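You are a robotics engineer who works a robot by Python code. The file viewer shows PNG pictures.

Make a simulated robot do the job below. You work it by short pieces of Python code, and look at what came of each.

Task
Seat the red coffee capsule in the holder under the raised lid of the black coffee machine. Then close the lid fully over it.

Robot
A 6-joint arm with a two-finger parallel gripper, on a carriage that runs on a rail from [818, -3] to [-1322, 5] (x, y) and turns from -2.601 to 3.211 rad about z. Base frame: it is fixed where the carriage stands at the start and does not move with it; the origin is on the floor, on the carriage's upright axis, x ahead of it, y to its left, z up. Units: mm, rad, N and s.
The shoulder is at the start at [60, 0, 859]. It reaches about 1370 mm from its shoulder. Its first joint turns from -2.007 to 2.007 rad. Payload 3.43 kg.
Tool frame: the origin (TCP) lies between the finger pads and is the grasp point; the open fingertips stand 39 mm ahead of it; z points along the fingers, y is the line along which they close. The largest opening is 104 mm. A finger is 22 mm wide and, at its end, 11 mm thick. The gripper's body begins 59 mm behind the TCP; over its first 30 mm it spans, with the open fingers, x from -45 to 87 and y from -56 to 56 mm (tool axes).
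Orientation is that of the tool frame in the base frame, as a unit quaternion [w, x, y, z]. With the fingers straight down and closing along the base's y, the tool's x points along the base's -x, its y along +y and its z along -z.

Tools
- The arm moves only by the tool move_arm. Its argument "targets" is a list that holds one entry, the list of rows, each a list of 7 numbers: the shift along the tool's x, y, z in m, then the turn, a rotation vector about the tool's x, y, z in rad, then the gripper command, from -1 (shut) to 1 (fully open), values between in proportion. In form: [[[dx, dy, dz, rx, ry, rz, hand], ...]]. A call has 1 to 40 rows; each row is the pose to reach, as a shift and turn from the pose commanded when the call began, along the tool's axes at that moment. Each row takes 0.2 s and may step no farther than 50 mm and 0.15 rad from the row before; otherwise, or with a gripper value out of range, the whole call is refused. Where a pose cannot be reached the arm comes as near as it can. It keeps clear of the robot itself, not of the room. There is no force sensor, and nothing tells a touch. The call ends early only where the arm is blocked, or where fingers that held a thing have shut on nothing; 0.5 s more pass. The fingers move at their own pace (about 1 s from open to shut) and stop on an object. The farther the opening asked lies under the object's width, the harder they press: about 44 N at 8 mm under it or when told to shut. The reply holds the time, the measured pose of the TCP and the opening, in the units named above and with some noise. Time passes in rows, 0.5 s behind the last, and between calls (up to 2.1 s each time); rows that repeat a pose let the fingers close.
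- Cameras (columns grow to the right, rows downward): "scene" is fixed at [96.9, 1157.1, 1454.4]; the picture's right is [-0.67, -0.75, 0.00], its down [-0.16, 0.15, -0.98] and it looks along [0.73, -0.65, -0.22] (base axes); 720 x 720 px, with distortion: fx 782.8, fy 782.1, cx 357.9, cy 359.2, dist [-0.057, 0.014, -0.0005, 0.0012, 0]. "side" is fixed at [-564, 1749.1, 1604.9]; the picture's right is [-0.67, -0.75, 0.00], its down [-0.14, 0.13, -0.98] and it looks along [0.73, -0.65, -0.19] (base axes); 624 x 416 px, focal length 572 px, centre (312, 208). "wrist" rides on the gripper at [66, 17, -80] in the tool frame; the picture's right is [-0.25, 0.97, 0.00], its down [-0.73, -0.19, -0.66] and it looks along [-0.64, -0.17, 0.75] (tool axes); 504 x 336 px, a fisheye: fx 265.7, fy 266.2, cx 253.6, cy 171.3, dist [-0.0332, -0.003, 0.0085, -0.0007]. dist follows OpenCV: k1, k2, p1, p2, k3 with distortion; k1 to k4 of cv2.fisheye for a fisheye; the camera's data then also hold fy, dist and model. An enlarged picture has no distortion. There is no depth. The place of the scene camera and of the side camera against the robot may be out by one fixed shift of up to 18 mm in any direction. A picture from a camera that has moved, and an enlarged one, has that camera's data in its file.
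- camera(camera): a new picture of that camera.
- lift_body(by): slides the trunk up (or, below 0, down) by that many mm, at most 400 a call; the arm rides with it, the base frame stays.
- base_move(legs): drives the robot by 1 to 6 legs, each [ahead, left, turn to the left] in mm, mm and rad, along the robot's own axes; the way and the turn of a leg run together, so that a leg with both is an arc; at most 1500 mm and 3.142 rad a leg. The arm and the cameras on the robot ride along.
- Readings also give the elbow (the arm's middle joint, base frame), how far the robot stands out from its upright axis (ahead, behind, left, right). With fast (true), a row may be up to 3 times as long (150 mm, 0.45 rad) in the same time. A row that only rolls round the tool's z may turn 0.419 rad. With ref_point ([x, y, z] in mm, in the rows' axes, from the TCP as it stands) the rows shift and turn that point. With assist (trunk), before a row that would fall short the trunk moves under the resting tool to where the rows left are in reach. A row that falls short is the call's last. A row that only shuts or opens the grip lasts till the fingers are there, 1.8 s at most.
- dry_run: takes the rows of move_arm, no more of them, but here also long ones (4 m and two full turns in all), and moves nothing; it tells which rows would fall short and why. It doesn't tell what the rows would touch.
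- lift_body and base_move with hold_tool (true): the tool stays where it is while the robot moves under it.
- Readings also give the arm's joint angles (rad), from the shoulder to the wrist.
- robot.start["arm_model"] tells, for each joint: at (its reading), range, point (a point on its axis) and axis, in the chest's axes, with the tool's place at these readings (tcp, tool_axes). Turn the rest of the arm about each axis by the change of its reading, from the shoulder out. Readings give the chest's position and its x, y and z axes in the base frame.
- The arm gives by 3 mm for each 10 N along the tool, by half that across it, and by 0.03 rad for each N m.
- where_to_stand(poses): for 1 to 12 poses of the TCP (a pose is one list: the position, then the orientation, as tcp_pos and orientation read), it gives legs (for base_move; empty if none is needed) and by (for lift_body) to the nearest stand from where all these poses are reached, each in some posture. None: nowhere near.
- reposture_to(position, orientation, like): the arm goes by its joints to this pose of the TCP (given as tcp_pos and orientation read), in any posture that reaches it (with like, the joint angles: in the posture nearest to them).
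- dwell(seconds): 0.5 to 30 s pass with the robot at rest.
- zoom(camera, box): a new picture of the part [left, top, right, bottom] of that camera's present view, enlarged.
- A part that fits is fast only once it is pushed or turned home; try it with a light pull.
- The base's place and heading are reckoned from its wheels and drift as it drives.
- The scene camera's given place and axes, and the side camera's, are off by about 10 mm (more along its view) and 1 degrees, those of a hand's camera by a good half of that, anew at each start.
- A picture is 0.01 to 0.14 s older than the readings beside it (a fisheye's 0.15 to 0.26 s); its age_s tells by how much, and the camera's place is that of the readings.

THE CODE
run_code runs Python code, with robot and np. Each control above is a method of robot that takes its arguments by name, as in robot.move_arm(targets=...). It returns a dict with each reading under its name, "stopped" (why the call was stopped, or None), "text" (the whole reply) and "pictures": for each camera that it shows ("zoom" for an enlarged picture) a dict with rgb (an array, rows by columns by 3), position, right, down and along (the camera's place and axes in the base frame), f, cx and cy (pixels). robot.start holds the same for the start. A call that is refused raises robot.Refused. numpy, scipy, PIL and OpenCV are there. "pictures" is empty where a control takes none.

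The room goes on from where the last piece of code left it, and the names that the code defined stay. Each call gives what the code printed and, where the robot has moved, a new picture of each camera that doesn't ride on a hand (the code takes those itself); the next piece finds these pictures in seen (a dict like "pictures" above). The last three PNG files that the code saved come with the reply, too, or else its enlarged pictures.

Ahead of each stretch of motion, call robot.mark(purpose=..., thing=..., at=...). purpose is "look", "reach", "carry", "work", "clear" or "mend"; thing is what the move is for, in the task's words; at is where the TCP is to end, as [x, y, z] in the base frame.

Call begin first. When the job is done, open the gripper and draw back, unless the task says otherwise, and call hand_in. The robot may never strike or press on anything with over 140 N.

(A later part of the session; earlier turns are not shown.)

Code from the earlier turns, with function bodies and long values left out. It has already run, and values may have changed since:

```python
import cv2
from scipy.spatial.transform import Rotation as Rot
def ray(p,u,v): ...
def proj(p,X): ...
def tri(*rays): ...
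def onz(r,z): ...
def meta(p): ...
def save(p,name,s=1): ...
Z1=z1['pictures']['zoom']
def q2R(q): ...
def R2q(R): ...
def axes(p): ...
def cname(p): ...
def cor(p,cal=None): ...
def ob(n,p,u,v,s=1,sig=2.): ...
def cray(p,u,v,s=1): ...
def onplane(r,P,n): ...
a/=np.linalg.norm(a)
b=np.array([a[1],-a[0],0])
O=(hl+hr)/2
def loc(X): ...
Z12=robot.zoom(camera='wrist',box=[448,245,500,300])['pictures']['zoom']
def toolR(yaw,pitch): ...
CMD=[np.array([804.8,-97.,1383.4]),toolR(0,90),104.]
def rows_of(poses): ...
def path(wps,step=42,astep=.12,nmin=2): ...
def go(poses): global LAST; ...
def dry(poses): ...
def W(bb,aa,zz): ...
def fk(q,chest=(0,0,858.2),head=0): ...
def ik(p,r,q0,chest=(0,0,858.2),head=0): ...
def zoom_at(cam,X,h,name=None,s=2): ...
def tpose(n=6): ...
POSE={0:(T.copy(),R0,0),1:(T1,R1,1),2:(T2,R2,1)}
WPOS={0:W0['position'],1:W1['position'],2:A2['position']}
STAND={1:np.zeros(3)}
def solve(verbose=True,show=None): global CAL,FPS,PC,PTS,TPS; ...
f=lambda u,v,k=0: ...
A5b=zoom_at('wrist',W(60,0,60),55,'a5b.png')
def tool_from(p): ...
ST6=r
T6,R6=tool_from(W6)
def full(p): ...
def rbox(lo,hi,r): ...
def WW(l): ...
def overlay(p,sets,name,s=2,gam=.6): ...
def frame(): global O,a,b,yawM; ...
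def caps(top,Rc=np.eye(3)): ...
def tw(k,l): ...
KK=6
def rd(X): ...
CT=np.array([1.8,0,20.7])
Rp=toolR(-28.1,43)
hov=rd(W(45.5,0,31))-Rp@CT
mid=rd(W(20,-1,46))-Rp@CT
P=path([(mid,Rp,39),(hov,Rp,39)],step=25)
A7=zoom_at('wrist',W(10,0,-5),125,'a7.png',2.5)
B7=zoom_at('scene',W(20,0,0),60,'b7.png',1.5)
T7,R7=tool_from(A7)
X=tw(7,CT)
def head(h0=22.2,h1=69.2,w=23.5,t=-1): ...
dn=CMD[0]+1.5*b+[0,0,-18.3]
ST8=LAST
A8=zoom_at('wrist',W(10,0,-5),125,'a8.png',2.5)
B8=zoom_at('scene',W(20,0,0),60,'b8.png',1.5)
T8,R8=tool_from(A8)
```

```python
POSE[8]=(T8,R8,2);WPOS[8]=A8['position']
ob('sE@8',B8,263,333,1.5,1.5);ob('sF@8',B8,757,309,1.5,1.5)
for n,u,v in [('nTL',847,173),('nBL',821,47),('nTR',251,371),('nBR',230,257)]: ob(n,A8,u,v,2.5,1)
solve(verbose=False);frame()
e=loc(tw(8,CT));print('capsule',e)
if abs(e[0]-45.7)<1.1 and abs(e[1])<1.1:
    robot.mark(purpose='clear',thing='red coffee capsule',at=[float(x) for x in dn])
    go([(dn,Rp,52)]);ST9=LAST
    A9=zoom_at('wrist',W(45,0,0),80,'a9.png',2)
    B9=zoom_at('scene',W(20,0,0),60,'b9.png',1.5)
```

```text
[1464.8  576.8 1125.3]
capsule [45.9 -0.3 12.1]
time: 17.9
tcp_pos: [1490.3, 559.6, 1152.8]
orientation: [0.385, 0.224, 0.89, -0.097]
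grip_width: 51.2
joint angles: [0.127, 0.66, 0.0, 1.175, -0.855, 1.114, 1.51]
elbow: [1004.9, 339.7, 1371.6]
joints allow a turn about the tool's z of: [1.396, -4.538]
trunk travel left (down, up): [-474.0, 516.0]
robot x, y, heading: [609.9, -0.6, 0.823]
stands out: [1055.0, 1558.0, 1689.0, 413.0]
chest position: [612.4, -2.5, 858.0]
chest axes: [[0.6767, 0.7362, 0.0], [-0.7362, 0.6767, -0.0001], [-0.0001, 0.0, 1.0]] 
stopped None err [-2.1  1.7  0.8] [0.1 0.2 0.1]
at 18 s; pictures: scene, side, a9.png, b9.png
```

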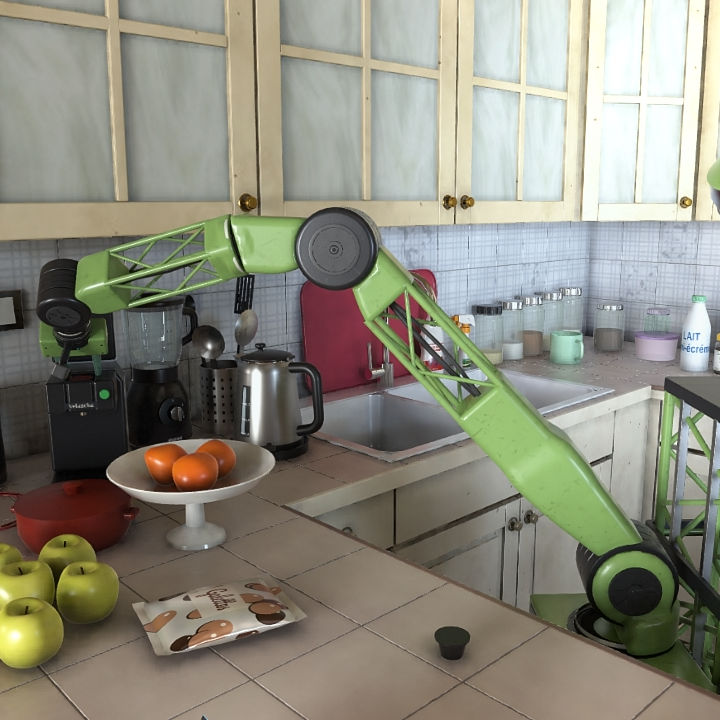

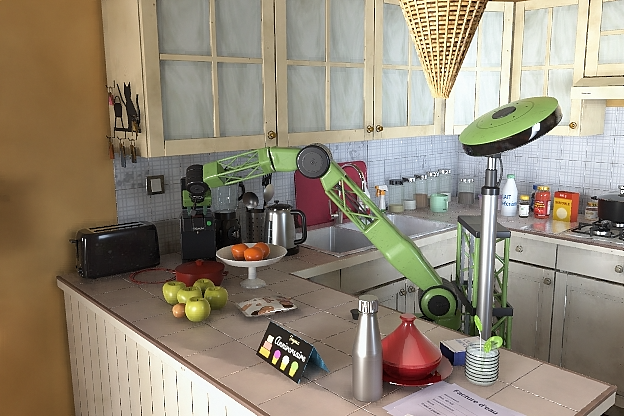

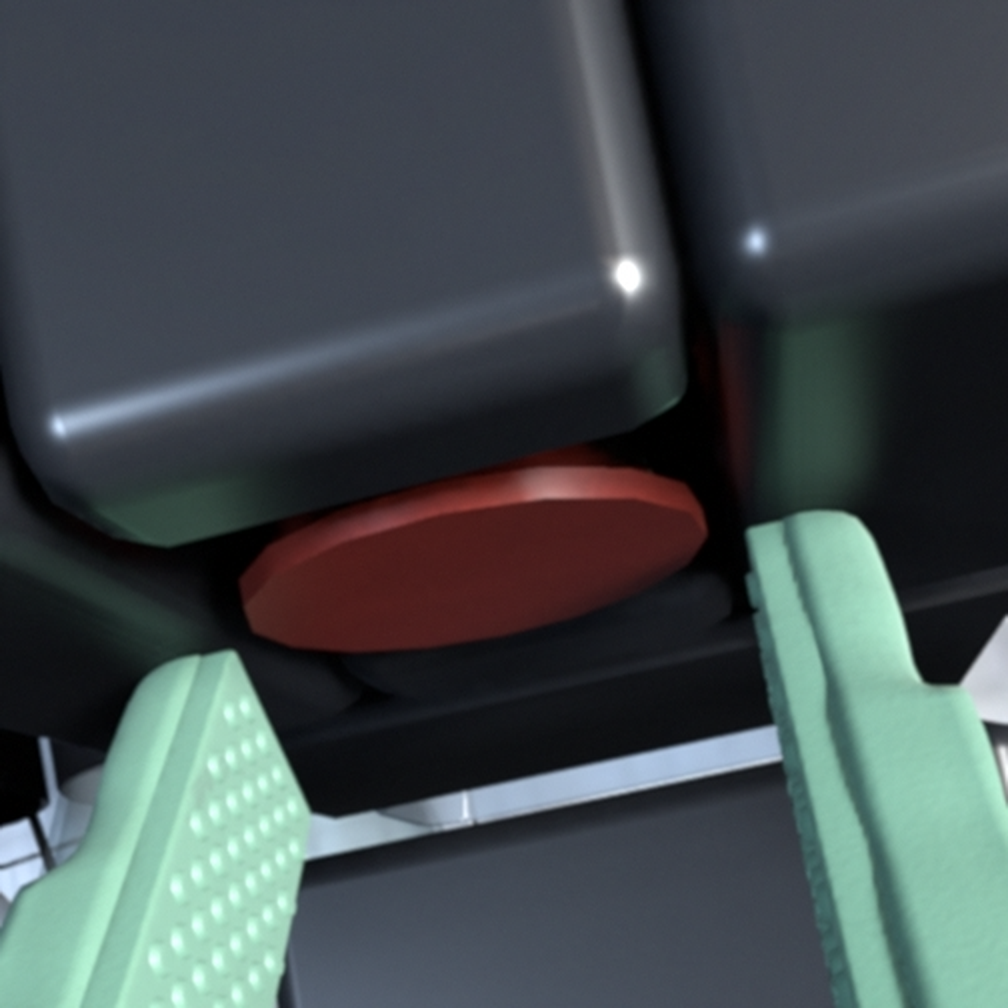

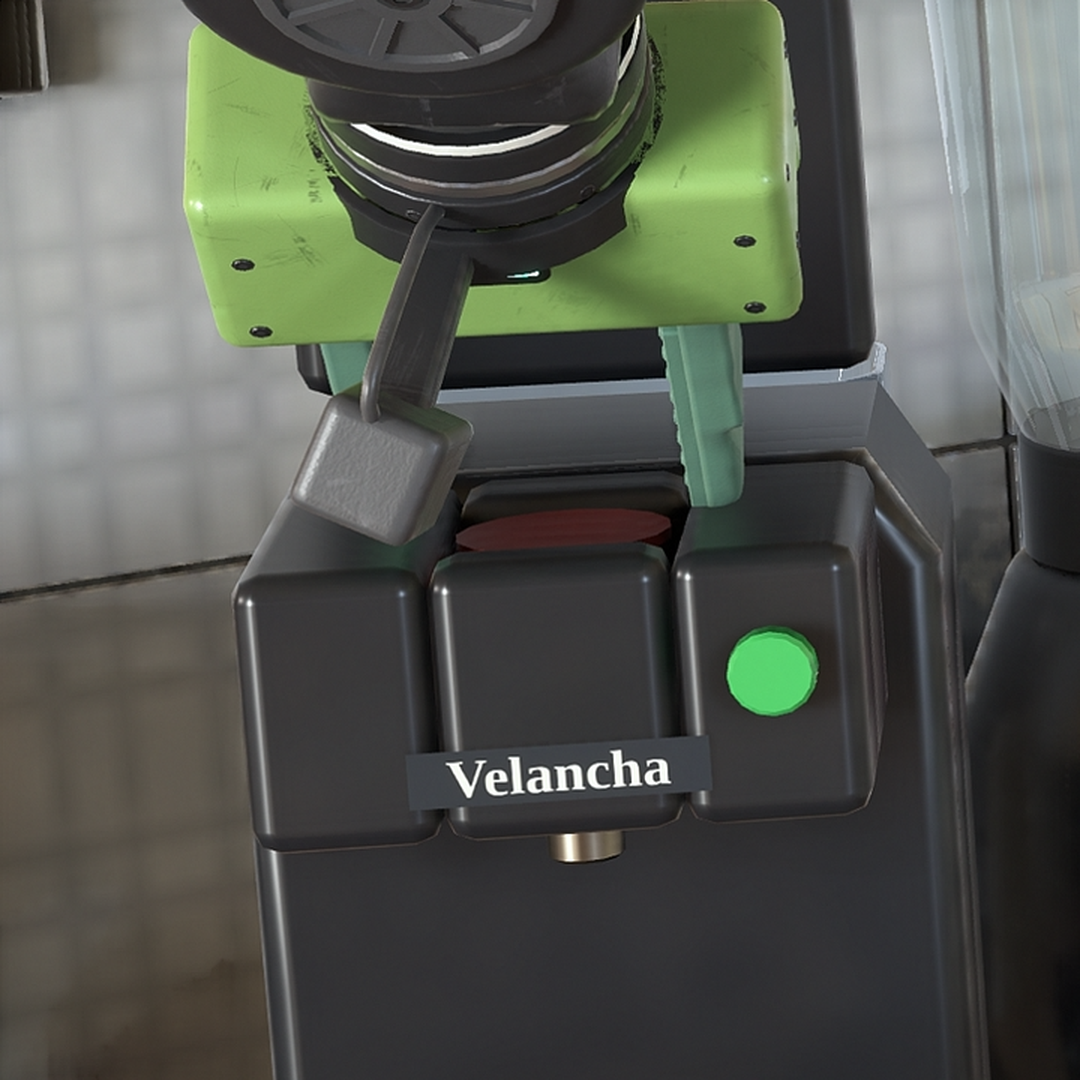

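```python
X=onplane(ray(full(B9),564/1.5,532/1.5),W(45.7,0,0),b);print('seated',loc(X))
for k in('lidL','lidR','tabL','tabR'):print(k,loc(PTS[k]))
def lid(P0=(133,14),ang=86,L=131,t0=5,t1=14,tl=26,tw_=29.5):
    u=np.array([-np.cos(np.radians(ang)),0,np.sin(np.radians(ang))]);n=np.array([u[2],0,-u[0]]);M=np.stack([u,[0,1,0],n])
    o=np.array([P0[0],0,P0[1]])
    return [WW(o+rbox([0,-61,0],[L,61,16],5)@M),WW(o+rbox([L-2,-tw_,t0],[L+tl,tw_,t1],3)@M)]
overlay(Z12,lid()+head()[:1],'o1.png',2.2);overlay(A5b,lid()+head()[:1],'o2.png',2.2);overlay(Z1,lid()+head()[:1],'o3.png',1.6)
```

```text
seated [45.7 -0.3 -3.7]
lidL [125.5  59.3 143.7]
lidR [122.5 -60.  142.7]
tabL [129.4  27.5 170.9]
tabR [129.7 -29.2 170.2]
at 18 s; pictures: o1.png, o2.png, o3.png
```

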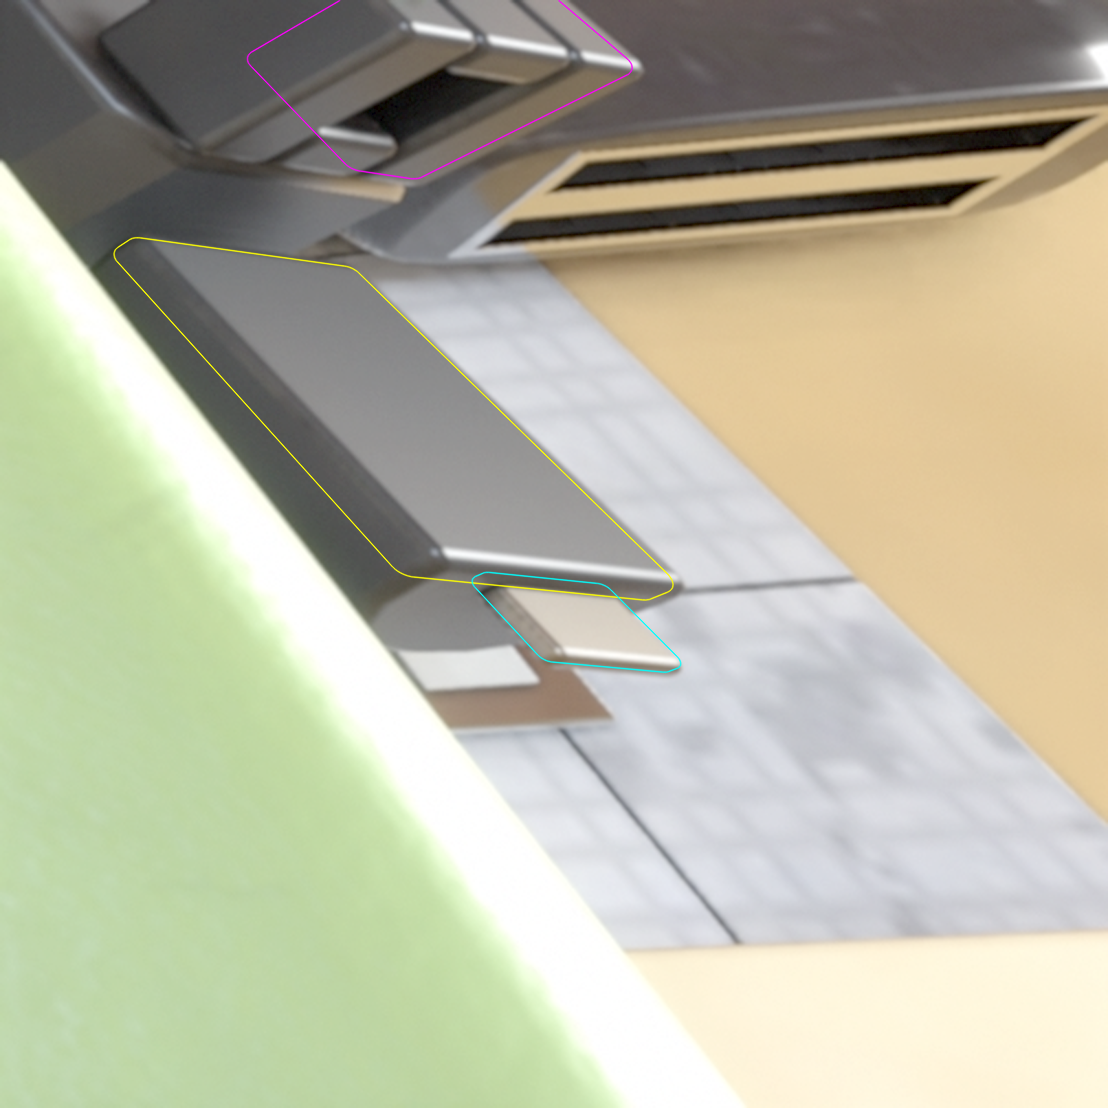

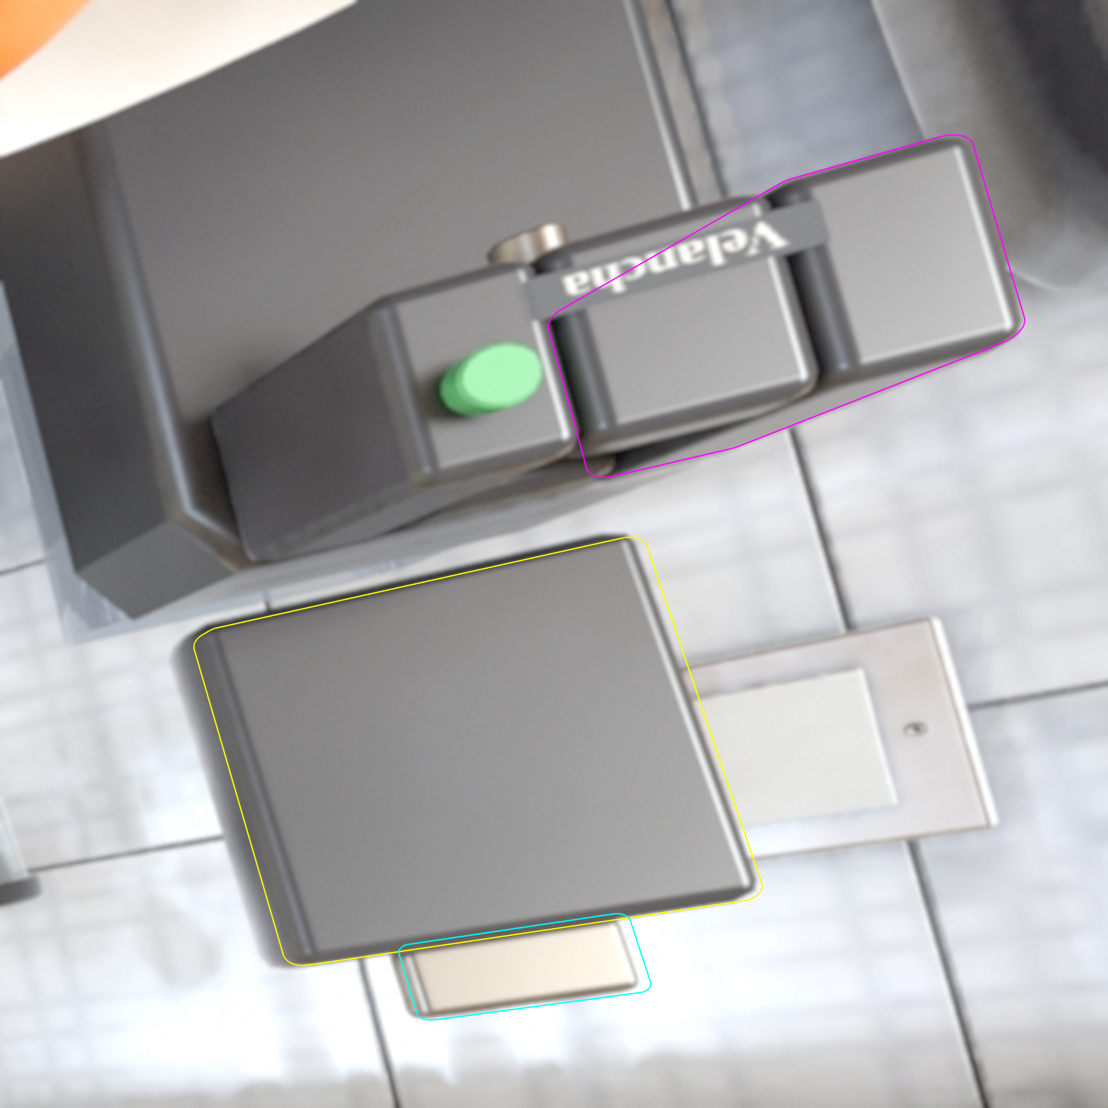

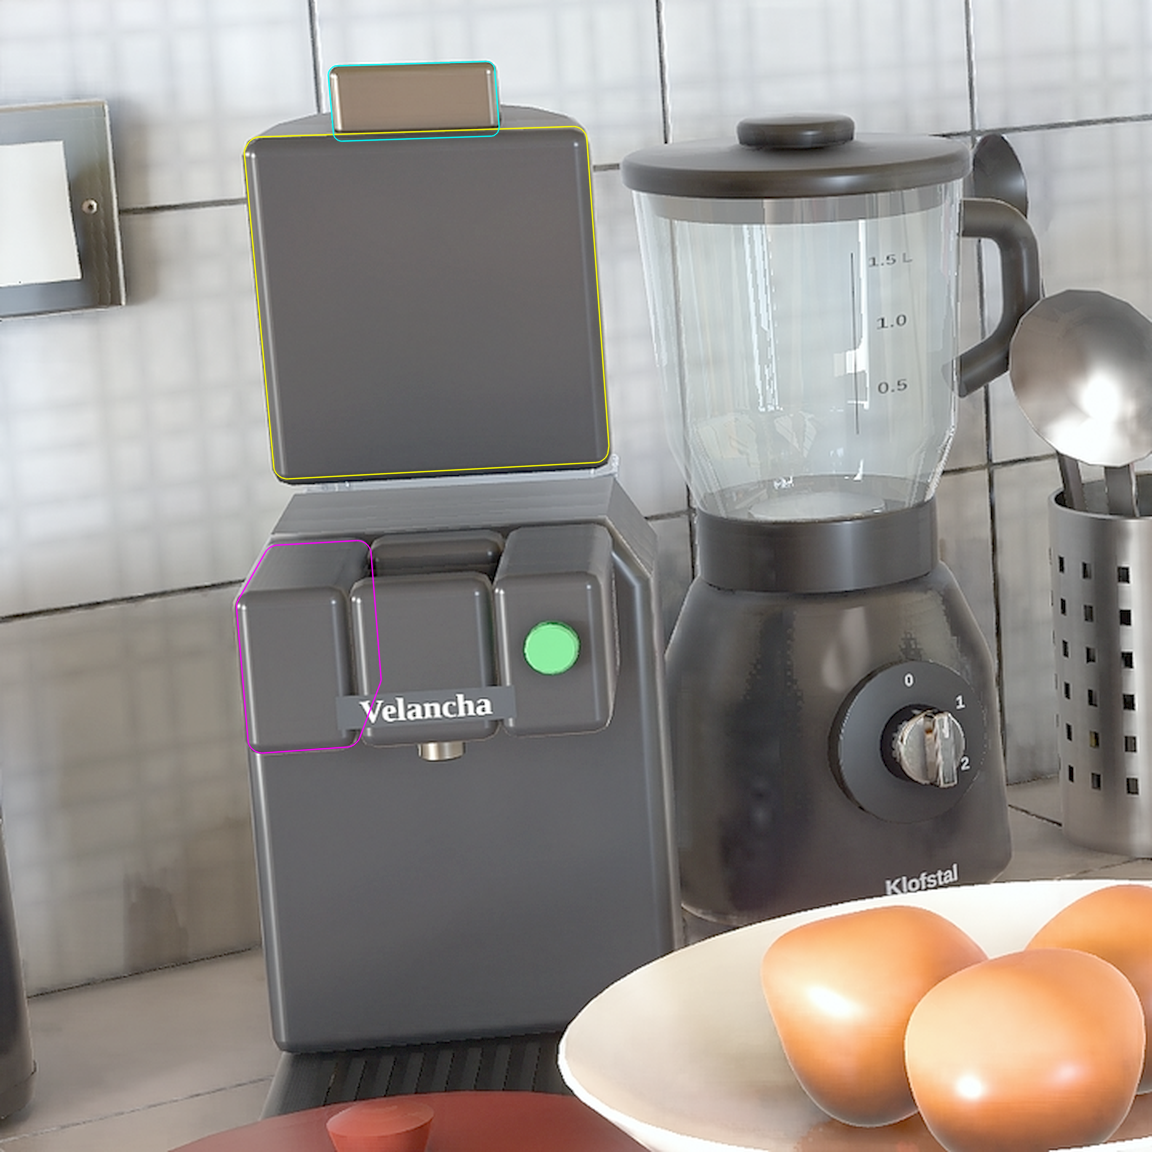

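```python
KK=8
off=np.mean([POSE[8][0]-dn,np.array(ST8['tcp_pos'])-dn,POSE[7][0]-hov],0);print(off, rd(tw(8,[0,0,0]))-dn)
offc=tw(8,CT)-(dn+Rp@CT);print(offc)   # world place minus commanded place
PV=np.array([4,0,20.5]);YW=-28.1
def cp(bb,aa,zz,pit,w):
    R=toolR(YW,pit);return (W(bb,aa,zz)-offc-R@PV,R,w)
P=path([cp(48,0,50,35,60),cp(86,0,150,8,76),cp(134,-.5,163,4,78)],step=30)
q=np.array(ST9['joint angles'])
for p,r,w in P:
    q,c=ik(p,r,q,(612,-2,858),.827);print(loc(p+offc+r@np.array([11,0,34])),loc(p+offc+r@np.array([87,17,-70])),fk(q,(612,-2,858),.827)[2][5],q.round(2).tolist())
dry(P+[cp(40,0,120,4,54),cp(-15,0,10,4,54),cp(-110,0,50,4,80)])
```

```text
[-1.5 -0.4  1. ] [-2.1 -0.6  1. ]
[0.5 3.7 0.9]
[50.9 -0.2  6.7] [-77.5  17.   17.4] [1349.9  634.1 1302.3] [0.12, 0.66, 0.0, 1.17, -0.9, 1.12, 1.53]
[53.8 -0.1 27.6] [-74.9  17.2  29. ] [1342.   638.5 1309.6] [0.11, 0.65, 0.0, 1.17, -0.97, 1.13, 1.56]
[58.3  0.1 58.8] [-69.8  17.3  45.5] [1331.3  644.4 1317.8] [0.1, 0.64, 0.0, 1.17, -1.1, 1.15, 1.61]
[64.2  0.2 88.6] [-61.4  17.4  60.4] [1324.   648.4 1322.3] [0.09, 0.64, 0.0, 1.17, -1.22, 1.16, 1.66]
[ 74.3   0.2 114.9] [-47.2  17.4  72.3] [1323.   648.9 1321.9] [0.09, 0.63, 0.0, 1.18, -1.35, 1.18, 1.71]
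[ 91.1   0.  135.9] [-24.6  17.2  79.4] [1330.7  644.7 1315. ] [0.1, 0.64, 0.0, 1.18, -1.48, 1.19, 1.77]
[116.1  -0.2 148.3] [ 4.3 17.  84.3] [1350.   634.2 1311.3] [0.12, 0.66, 0.0, 1.16, -1.55, 1.18, 1.79]
[136.4  -0.4 153. ] [26.4 16.8 86. ] [1366.9  624.9 1309.2] [0.14, 0.67, 0.0, 1.14, -1.58, 1.17, 1.79]
[147.   -0.5 155.1] [38.  16.7 86.5] [1375.8  620.1 1307.8] [0.15, 0.67, 0.0, 1.13, -1.59, 1.16, 1.79]
every row is in reach
at 18 s; pictures: scene, side
```

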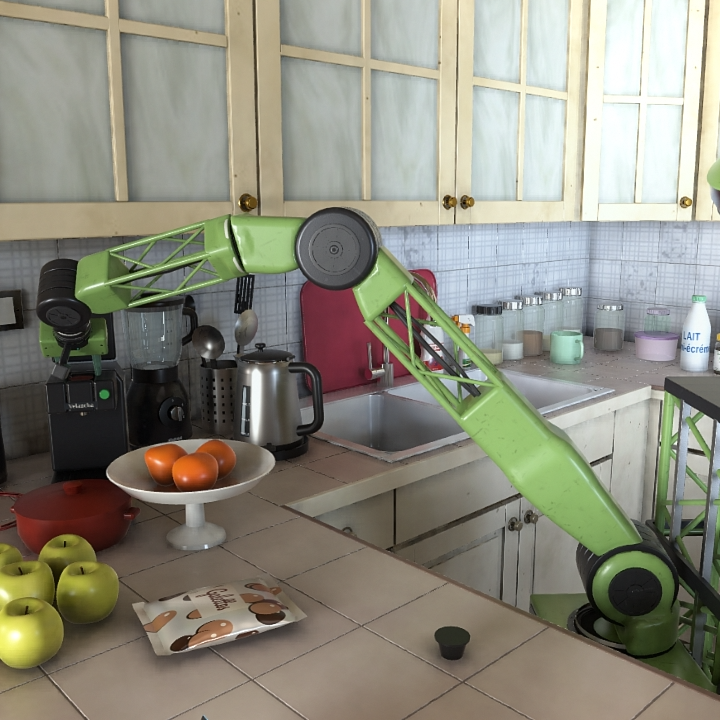

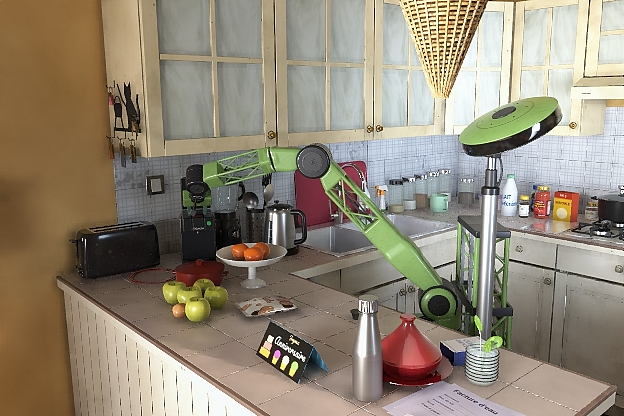

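```python
P=path([cp(47,0,50,35,60),cp(82,0,158,6,76),cp(134,-.5,163,4,78)],step=30)
print([loc(p+offc+r@np.array([11,0,34])) for p,r,w in P])
robot.mark(purpose='reach',thing='lid of the coffee machine',at=[float(x) for x in P[-1][0]])
go(P);ST10=LAST
A10=zoom_at('wrist',W(130,0,150),110,'a10.png',2.2)
def boxz(name,box=[20,270,150,400],s=1.5):
    z=robot.zoom(camera='scene',box=box)['pictures']['zoom'];save(z,name,s);return z
B10=boxz('b10.png')
T10,R10=tool_from(A10)
```

```text
[array([50.6, -0.2,  5.9]), array([52.9, -0.1, 25.2]), array([55.8,  0.1, 54.7]), array([59.2,  0.2, 83.8]), array([ 65.1,   0.2, 110.5]), array([ 75.6,   0.1, 132.9]), array([ 93. ,  -0. , 148.8]), array([117.6,  -0.2, 154.3]), array([136.9,  -0.4, 155. ]), array([147. ,  -0.5, 155.1])]
time: 20.5
tcp_pos: [1564.3, 519.8, 1293.5]
orientation: [0.659, 0.177, 0.713, -0.165]
grip_width: 78.4
joint angles: [0.154, 0.674, 0.0, 1.124, -1.587, 1.157, 1.784]
elbow: [1016.7, 335.5, 1365.9]
joints allow a turn about the tool's z of: [1.222, -4.712]
trunk travel left (down, up): [-474.0, 516.0]
robot x, y, heading: [609.9, -0.6, 0.823]
stands out: [1086.0, 1558.0, 1689.0, 413.0]
chest position: [612.5, -2.5, 857.9]
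chest axes: [[0.6768, 0.7362, 0.0], [-0.7362, 0.6768, 0.0], [0.0, 0.0, 1.0]] 
stopped None err [-0.3  0.5  0.7] [-0.1  0.5 -0.1]
at 21 s; pictures: scene, side, a10.png, b10.png
```

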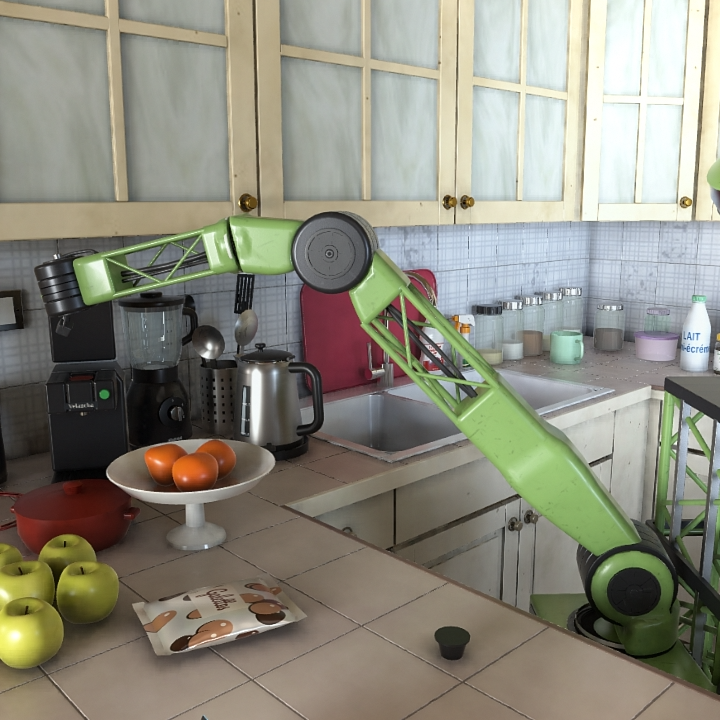

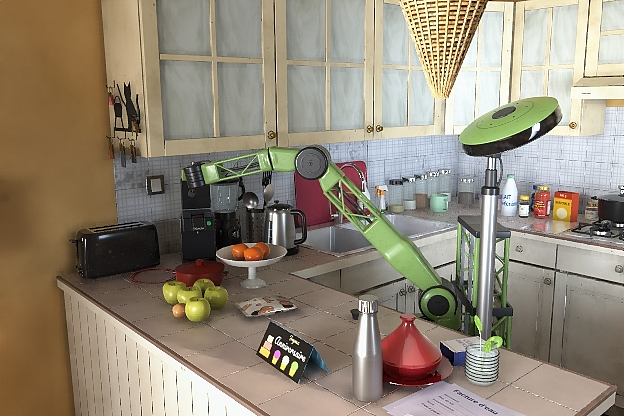

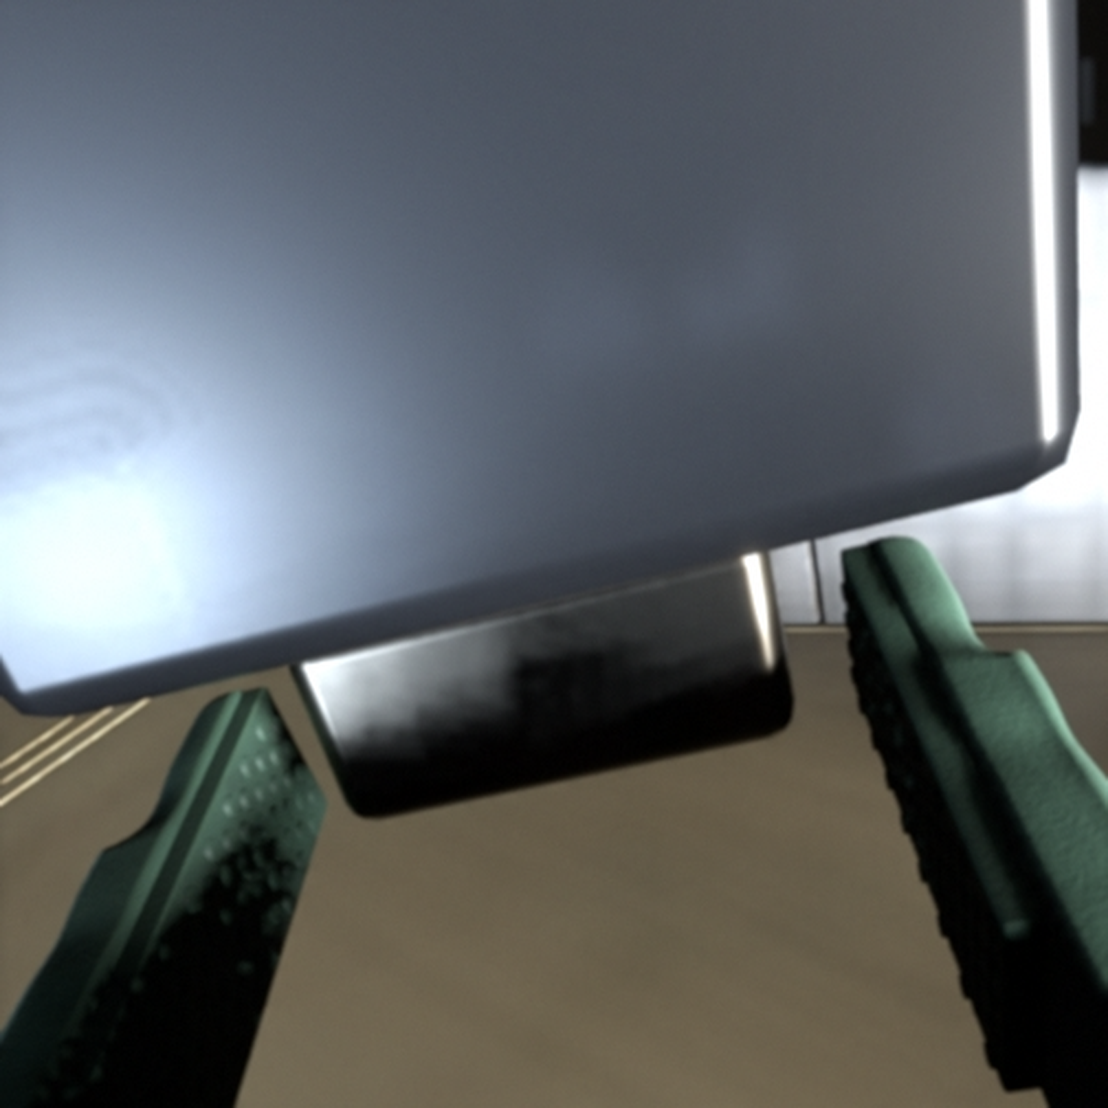

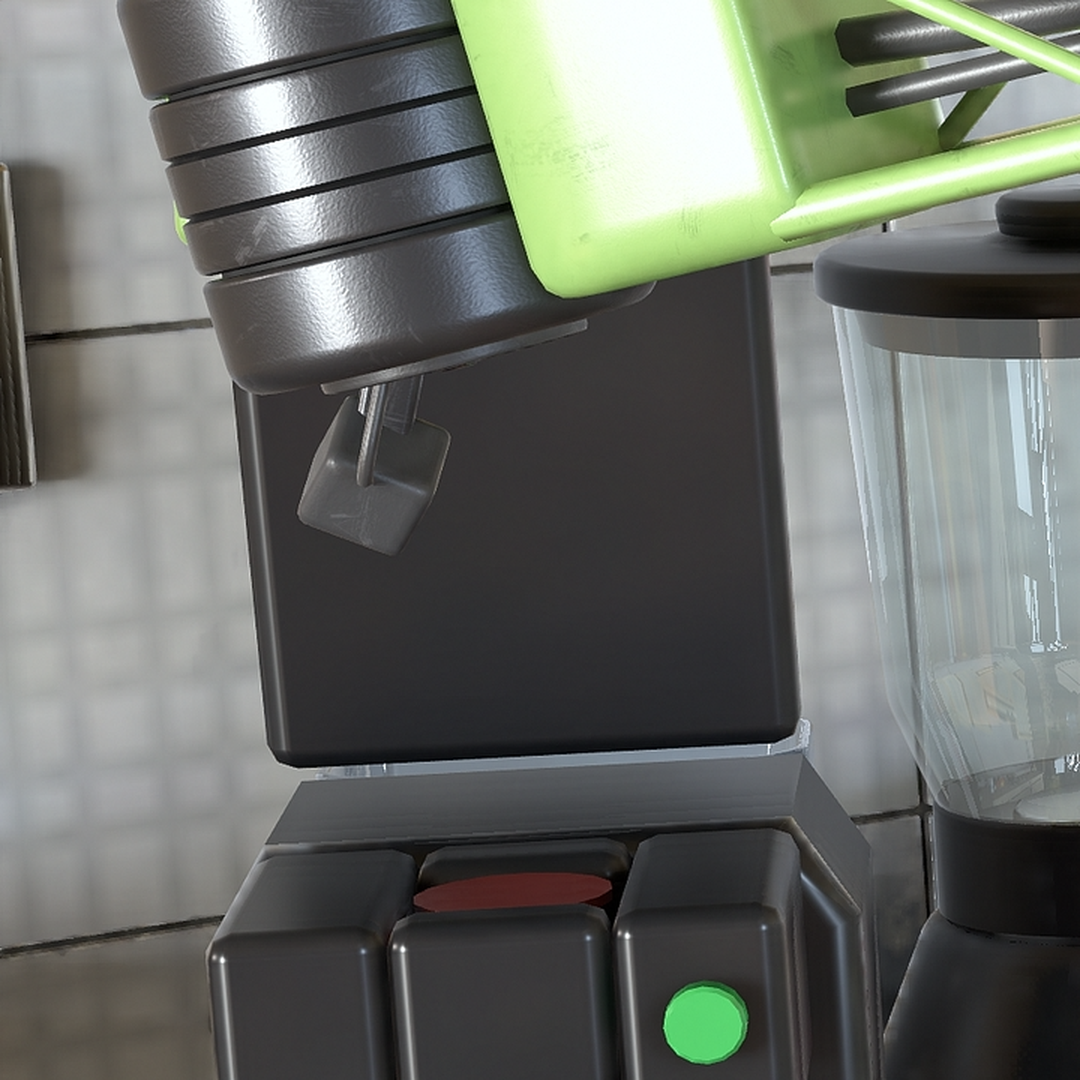

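```python
def addpose(k,p):
    t,R=tool_from(p);POSE[k]=(t,R,2);WPOS[k]=p['position']
    Hh=Rot.from_euler('z',SC[2][2]).as_matrix();PC[k]=(Hh,STAND[2]-Hh@STAND[2]+np.r_[SC[2][:2],0])
addpose(10,A10)
print(loc(tw(10,PV)))
def fing(k,w,tip): return [np.array([tw(k,[x,s*w/2,z]) for x in(-11,11) for z in(-20,tip)]) for s in(1,-1)]
overlay(A10,lid((134,12.5),86,132,6,14,25,29)+fing(10,79,34),'o1.png',2.2)
overlay(B10,lid((134,12.5),86,132,6,14,25,29)+head()[:2],'o2.png',1.5)
for uv in[(345,795),(793,705),(292,665),(769,552)]:
    X=onplane(ray(full(A10),uv[0]/2.2,uv[1]/2.2),W(132,0,0),b);print(loc(X),R10.T@(PC[10][0].T@(X-PC[10][1])-T10))
```

```text
[134.6  -0.7 162.3]
[132.  -29.7 165.6] [  1.  -29.   17.7]
[132.   29.3 166.3] [ 0.2 30.  17.6]
[132.  -28.9 146.5] [ 20.1 -28.2  19.1]
[132.   29.3 146.3] [20.1 30.  19.2]
at 21 s; pictures: o1.png, o2.png
```

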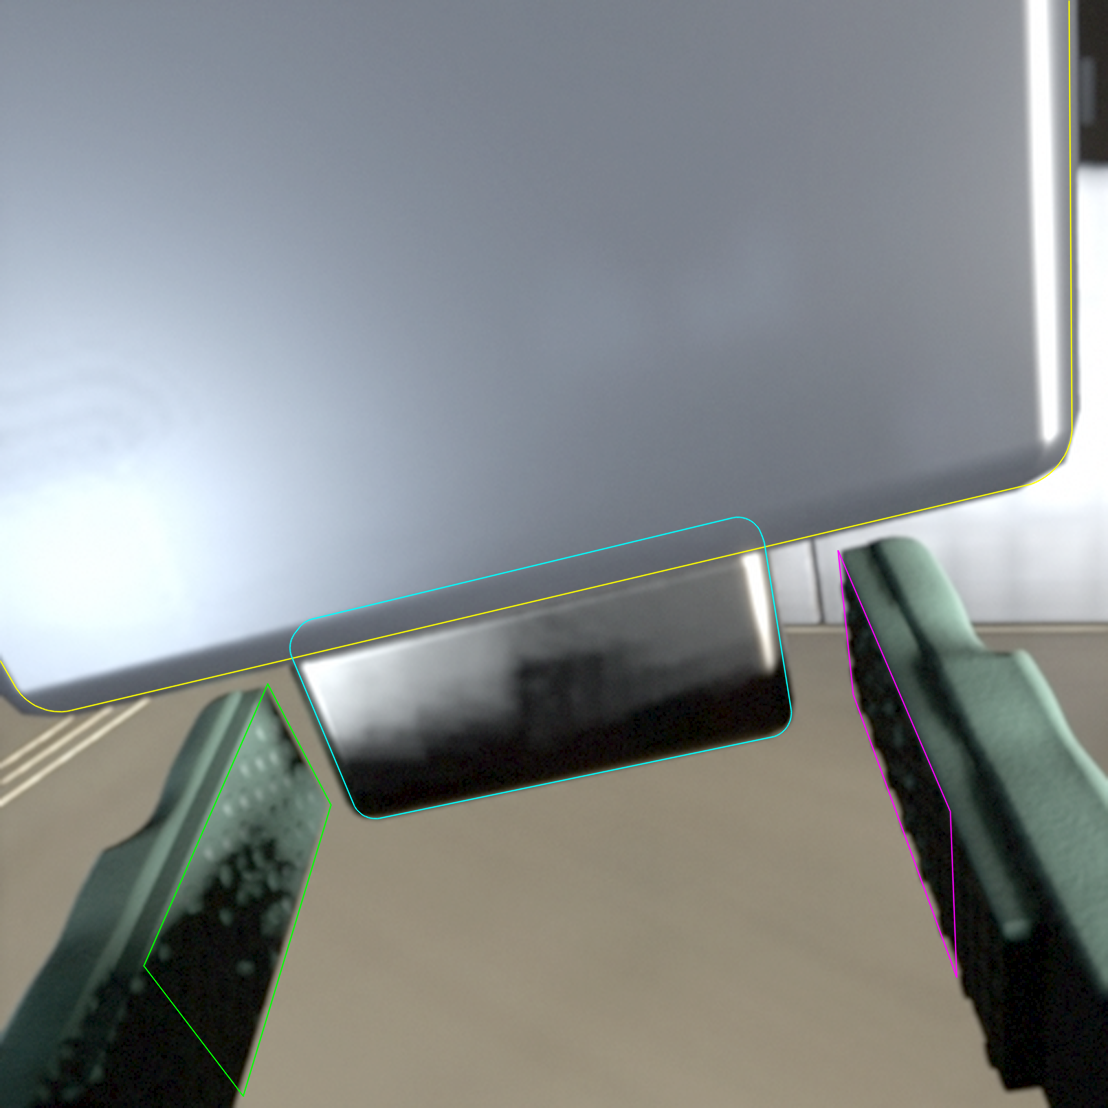

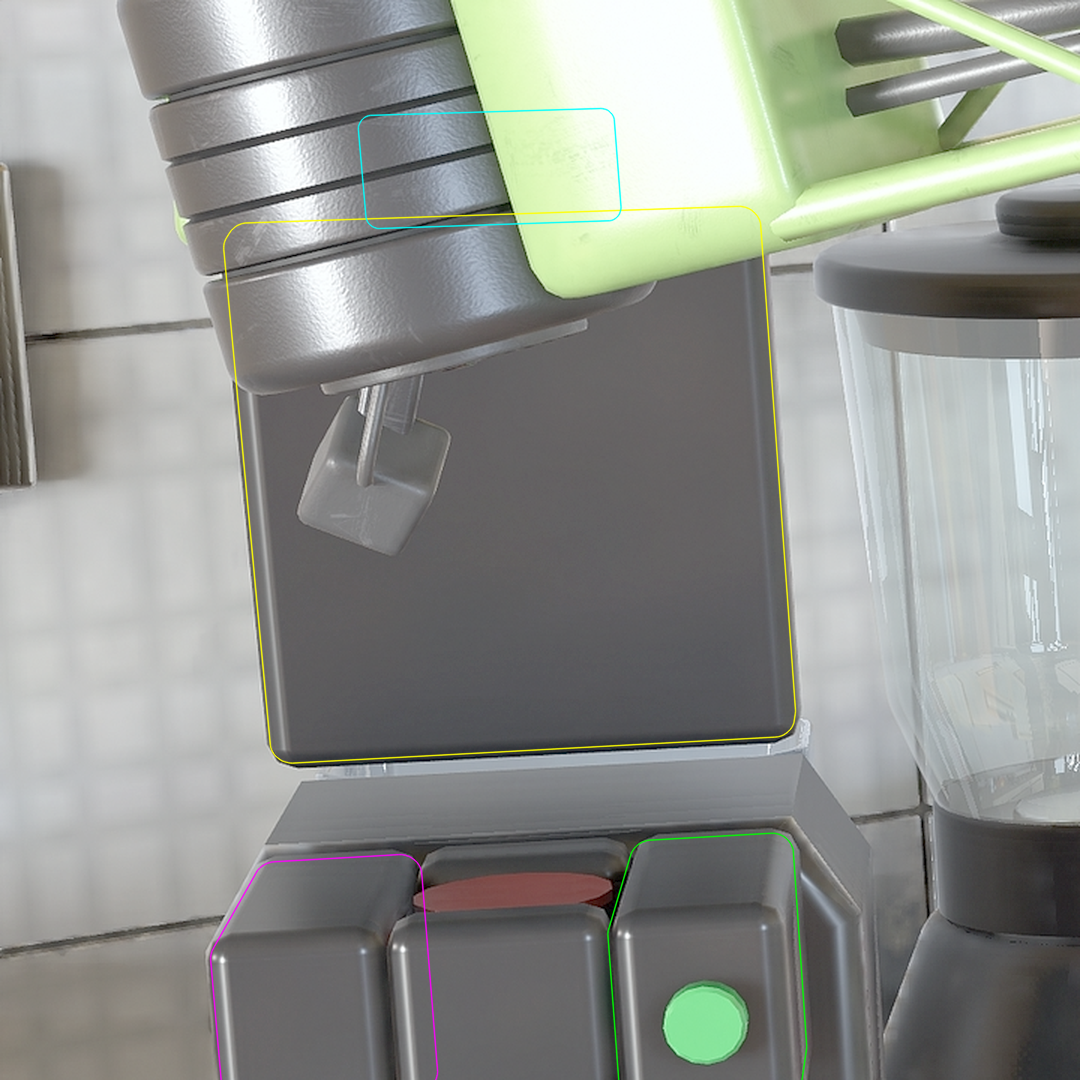

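```python
def arc(P0,Hh,degs,w,pit=4,aa=.2):
    v=np.array(P0)-Hh;out=[]
    for d in np.radians(degs):
        x=np.array(Hh)+[v[0]*np.cos(d)-v[1]*np.sin(d),v[0]*np.sin(d)+v[1]*np.cos(d)];out.append(cp(x[0],aa,x[1],pit,w))
    return out
P=arc((134,163),(145,11),[0,2,6,11,15,17],55)
robot.mark(purpose='work',thing='lid of the coffee machine',at=[float(x) for x in P[-1][0]])
go([(CMD[0],CMD[1],55)]+P[1:]);ST11=LAST
A11=zoom_at('wrist',CMD[0]+CMD[1]@PV+[0,0,-12],110,'a11.png',2.2);addpose(11,A11)
B11=boxz('b11.png');print(loc(tw(11,PV)),loc(CMD[0]+offc+CMD[1]@PV))
```

```text
time: 22.6
tcp_pos: [1525.6, 540.9, 1284.8]
orientation: [0.665, 0.177, 0.706, -0.166]
grip_width: 59.7
joint angles: [0.108, 0.651, 0.0, 1.199, -1.611, 1.208, 1.847]
elbow: [994.2, 339.9, 1378.7]
joints allow a turn about the tool's z of: [1.047, -4.712]
trunk travel left (down, up): [-474.0, 516.0]
robot x, y, heading: [609.9, -0.6, 0.823]
stands out: [1065.0, 1558.0, 1688.0, 413.0]
chest position: [612.3, -2.6, 858.0]
chest axes: [[0.6768, 0.7361, 0.0002], [-0.7361, 0.6768, -0.0001], [-0.0002, -0.0001, 1.0]] 
stopped None err [-0.5  0.3  1.8] [-0.  -0.6  0.1]
[ 89.2   0.6 154.6] [ 90.    0.2 153.1]
at 23 s; pictures: scene, side, a11.png, b11.png
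```

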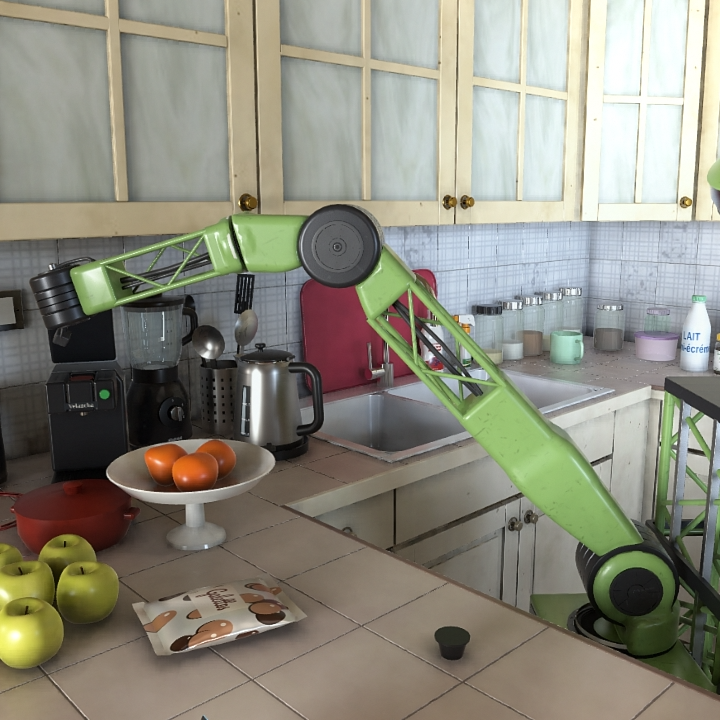

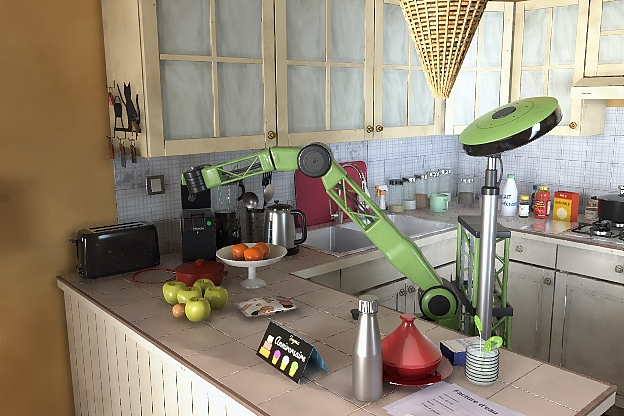

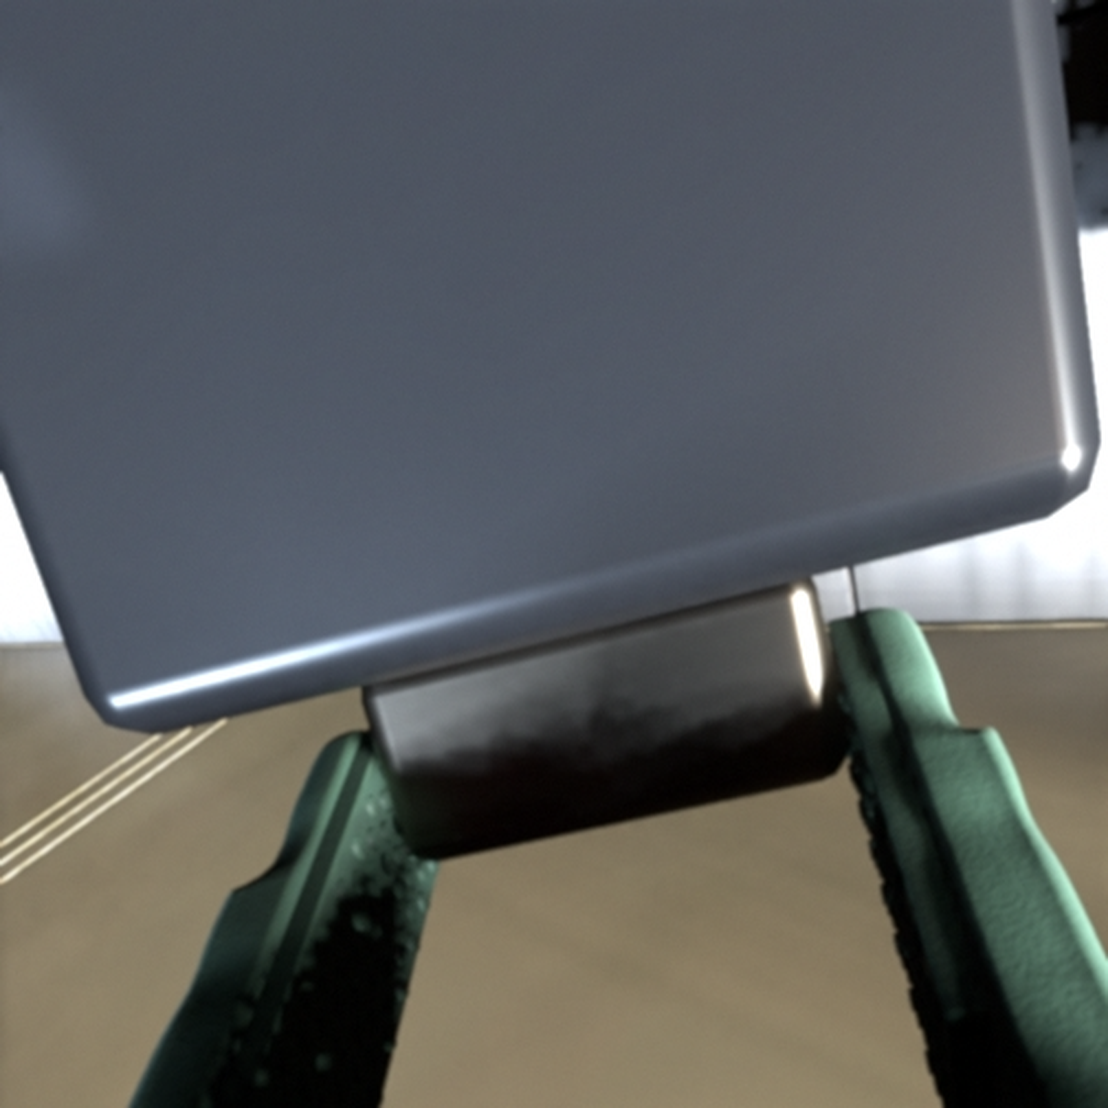

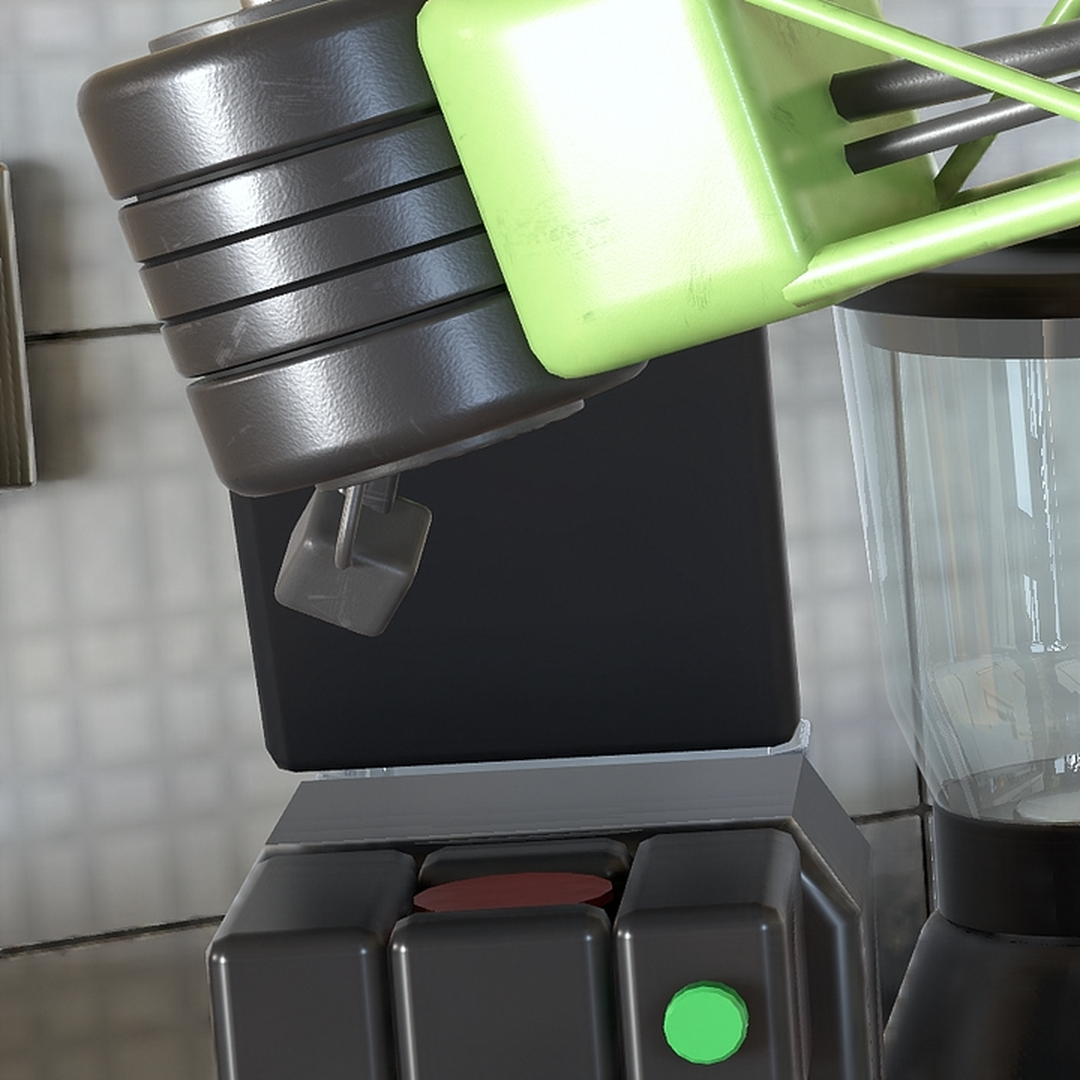

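```python
def edge_y(p,u0,u1,v0,v1):
    g=p['rgb'].astype(float).mean(2)[v0:v1,u0:u1];d=np.diff(g,axis=0);out=[]
    for c in d.T:
        i=c.argmax();lo=max(i-2,0);w=np.clip(c[lo:i+3],0,None);out.append(v0+.5+(w*np.arange(lo,lo+len(w))).sum()/w.sum())
    return np.mean(out)
e10,e11=edge_y(B10,330,390,490,515),edge_y(B11,330,390,490,515);print(e10,e11,e11-e10)
L0=lid((134,12),86,132.7,6,14,24.8,29.8)
def rotlid(Hh,deg):
    c=W(Hh[0],0,Hh[1]);R=Rot.from_rotvec(-a*np.radians(deg)).as_matrix();return [(X-c)@R.T+c for X in L0]
def low(p,X,u):
    h=cv2.convexHull(proj(full(p),X).astype(np.float32))[:,0];ys=[]
    for A,B in zip(h,np.roll(h,1,0)):
        if (A[0]-u)*(B[0]-u)<0: ys.append(A[1]+(B[1]-A[1])*(u-A[0])/(B[0]-A[0]))
    return max(ys)
for Hh in[(147,13),(143,9),(140,5),(137,2),(135,0),(140,10),(138,8)]:
    r=np.hypot(134.6-Hh[0],162.3-Hh[1]);r2=np.hypot(89.2-Hh[0],154.6-Hh[1])
    print(Hh,round(low(B11,rotlid(Hh,16.5)[0],360)-low(B10,L0[0],360),2),'radius change',round(r2-r,1),'closed low/front',loc(rotlid(Hh,86)[0][rotlid(Hh,86)[0][:,2].argmin()])[2].round(1),((rotlid(Hh,86)[0]-O)@b).min().round(1))
overlay(A11,rotlid((139,4.5),16.5)+fing(11,60,30.7),'o1.png',2.2);overlay(B11,rotlid((139,4.5),16.5),'o2.png',1.5)
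```

```text
503.23530297705304 505.75621644631974 2.520913469266702
(147, 13) 7.26 radius change 3.1 closed low/front -0.0 14.4
(143, 9) 5.32 radius change 1.7 closed low/front 0.2 6.7
(140, 5) 4.11 radius change 0.6 closed low/front -0.5 -0.1
(137, 2) 2.65 radius change -0.4 closed low/front -0.3 -5.9
(135, 0) 1.68 radius change -1.1 closed low/front -0.2 -9.7
(140, 10) 2.85 radius change 0.9 closed low/front 4.2 4.9
(138, 8) 1.87 radius change 0.2 closed low/front 4.3 1.0
at 23 s; pictures: o1.png, o2.png
```

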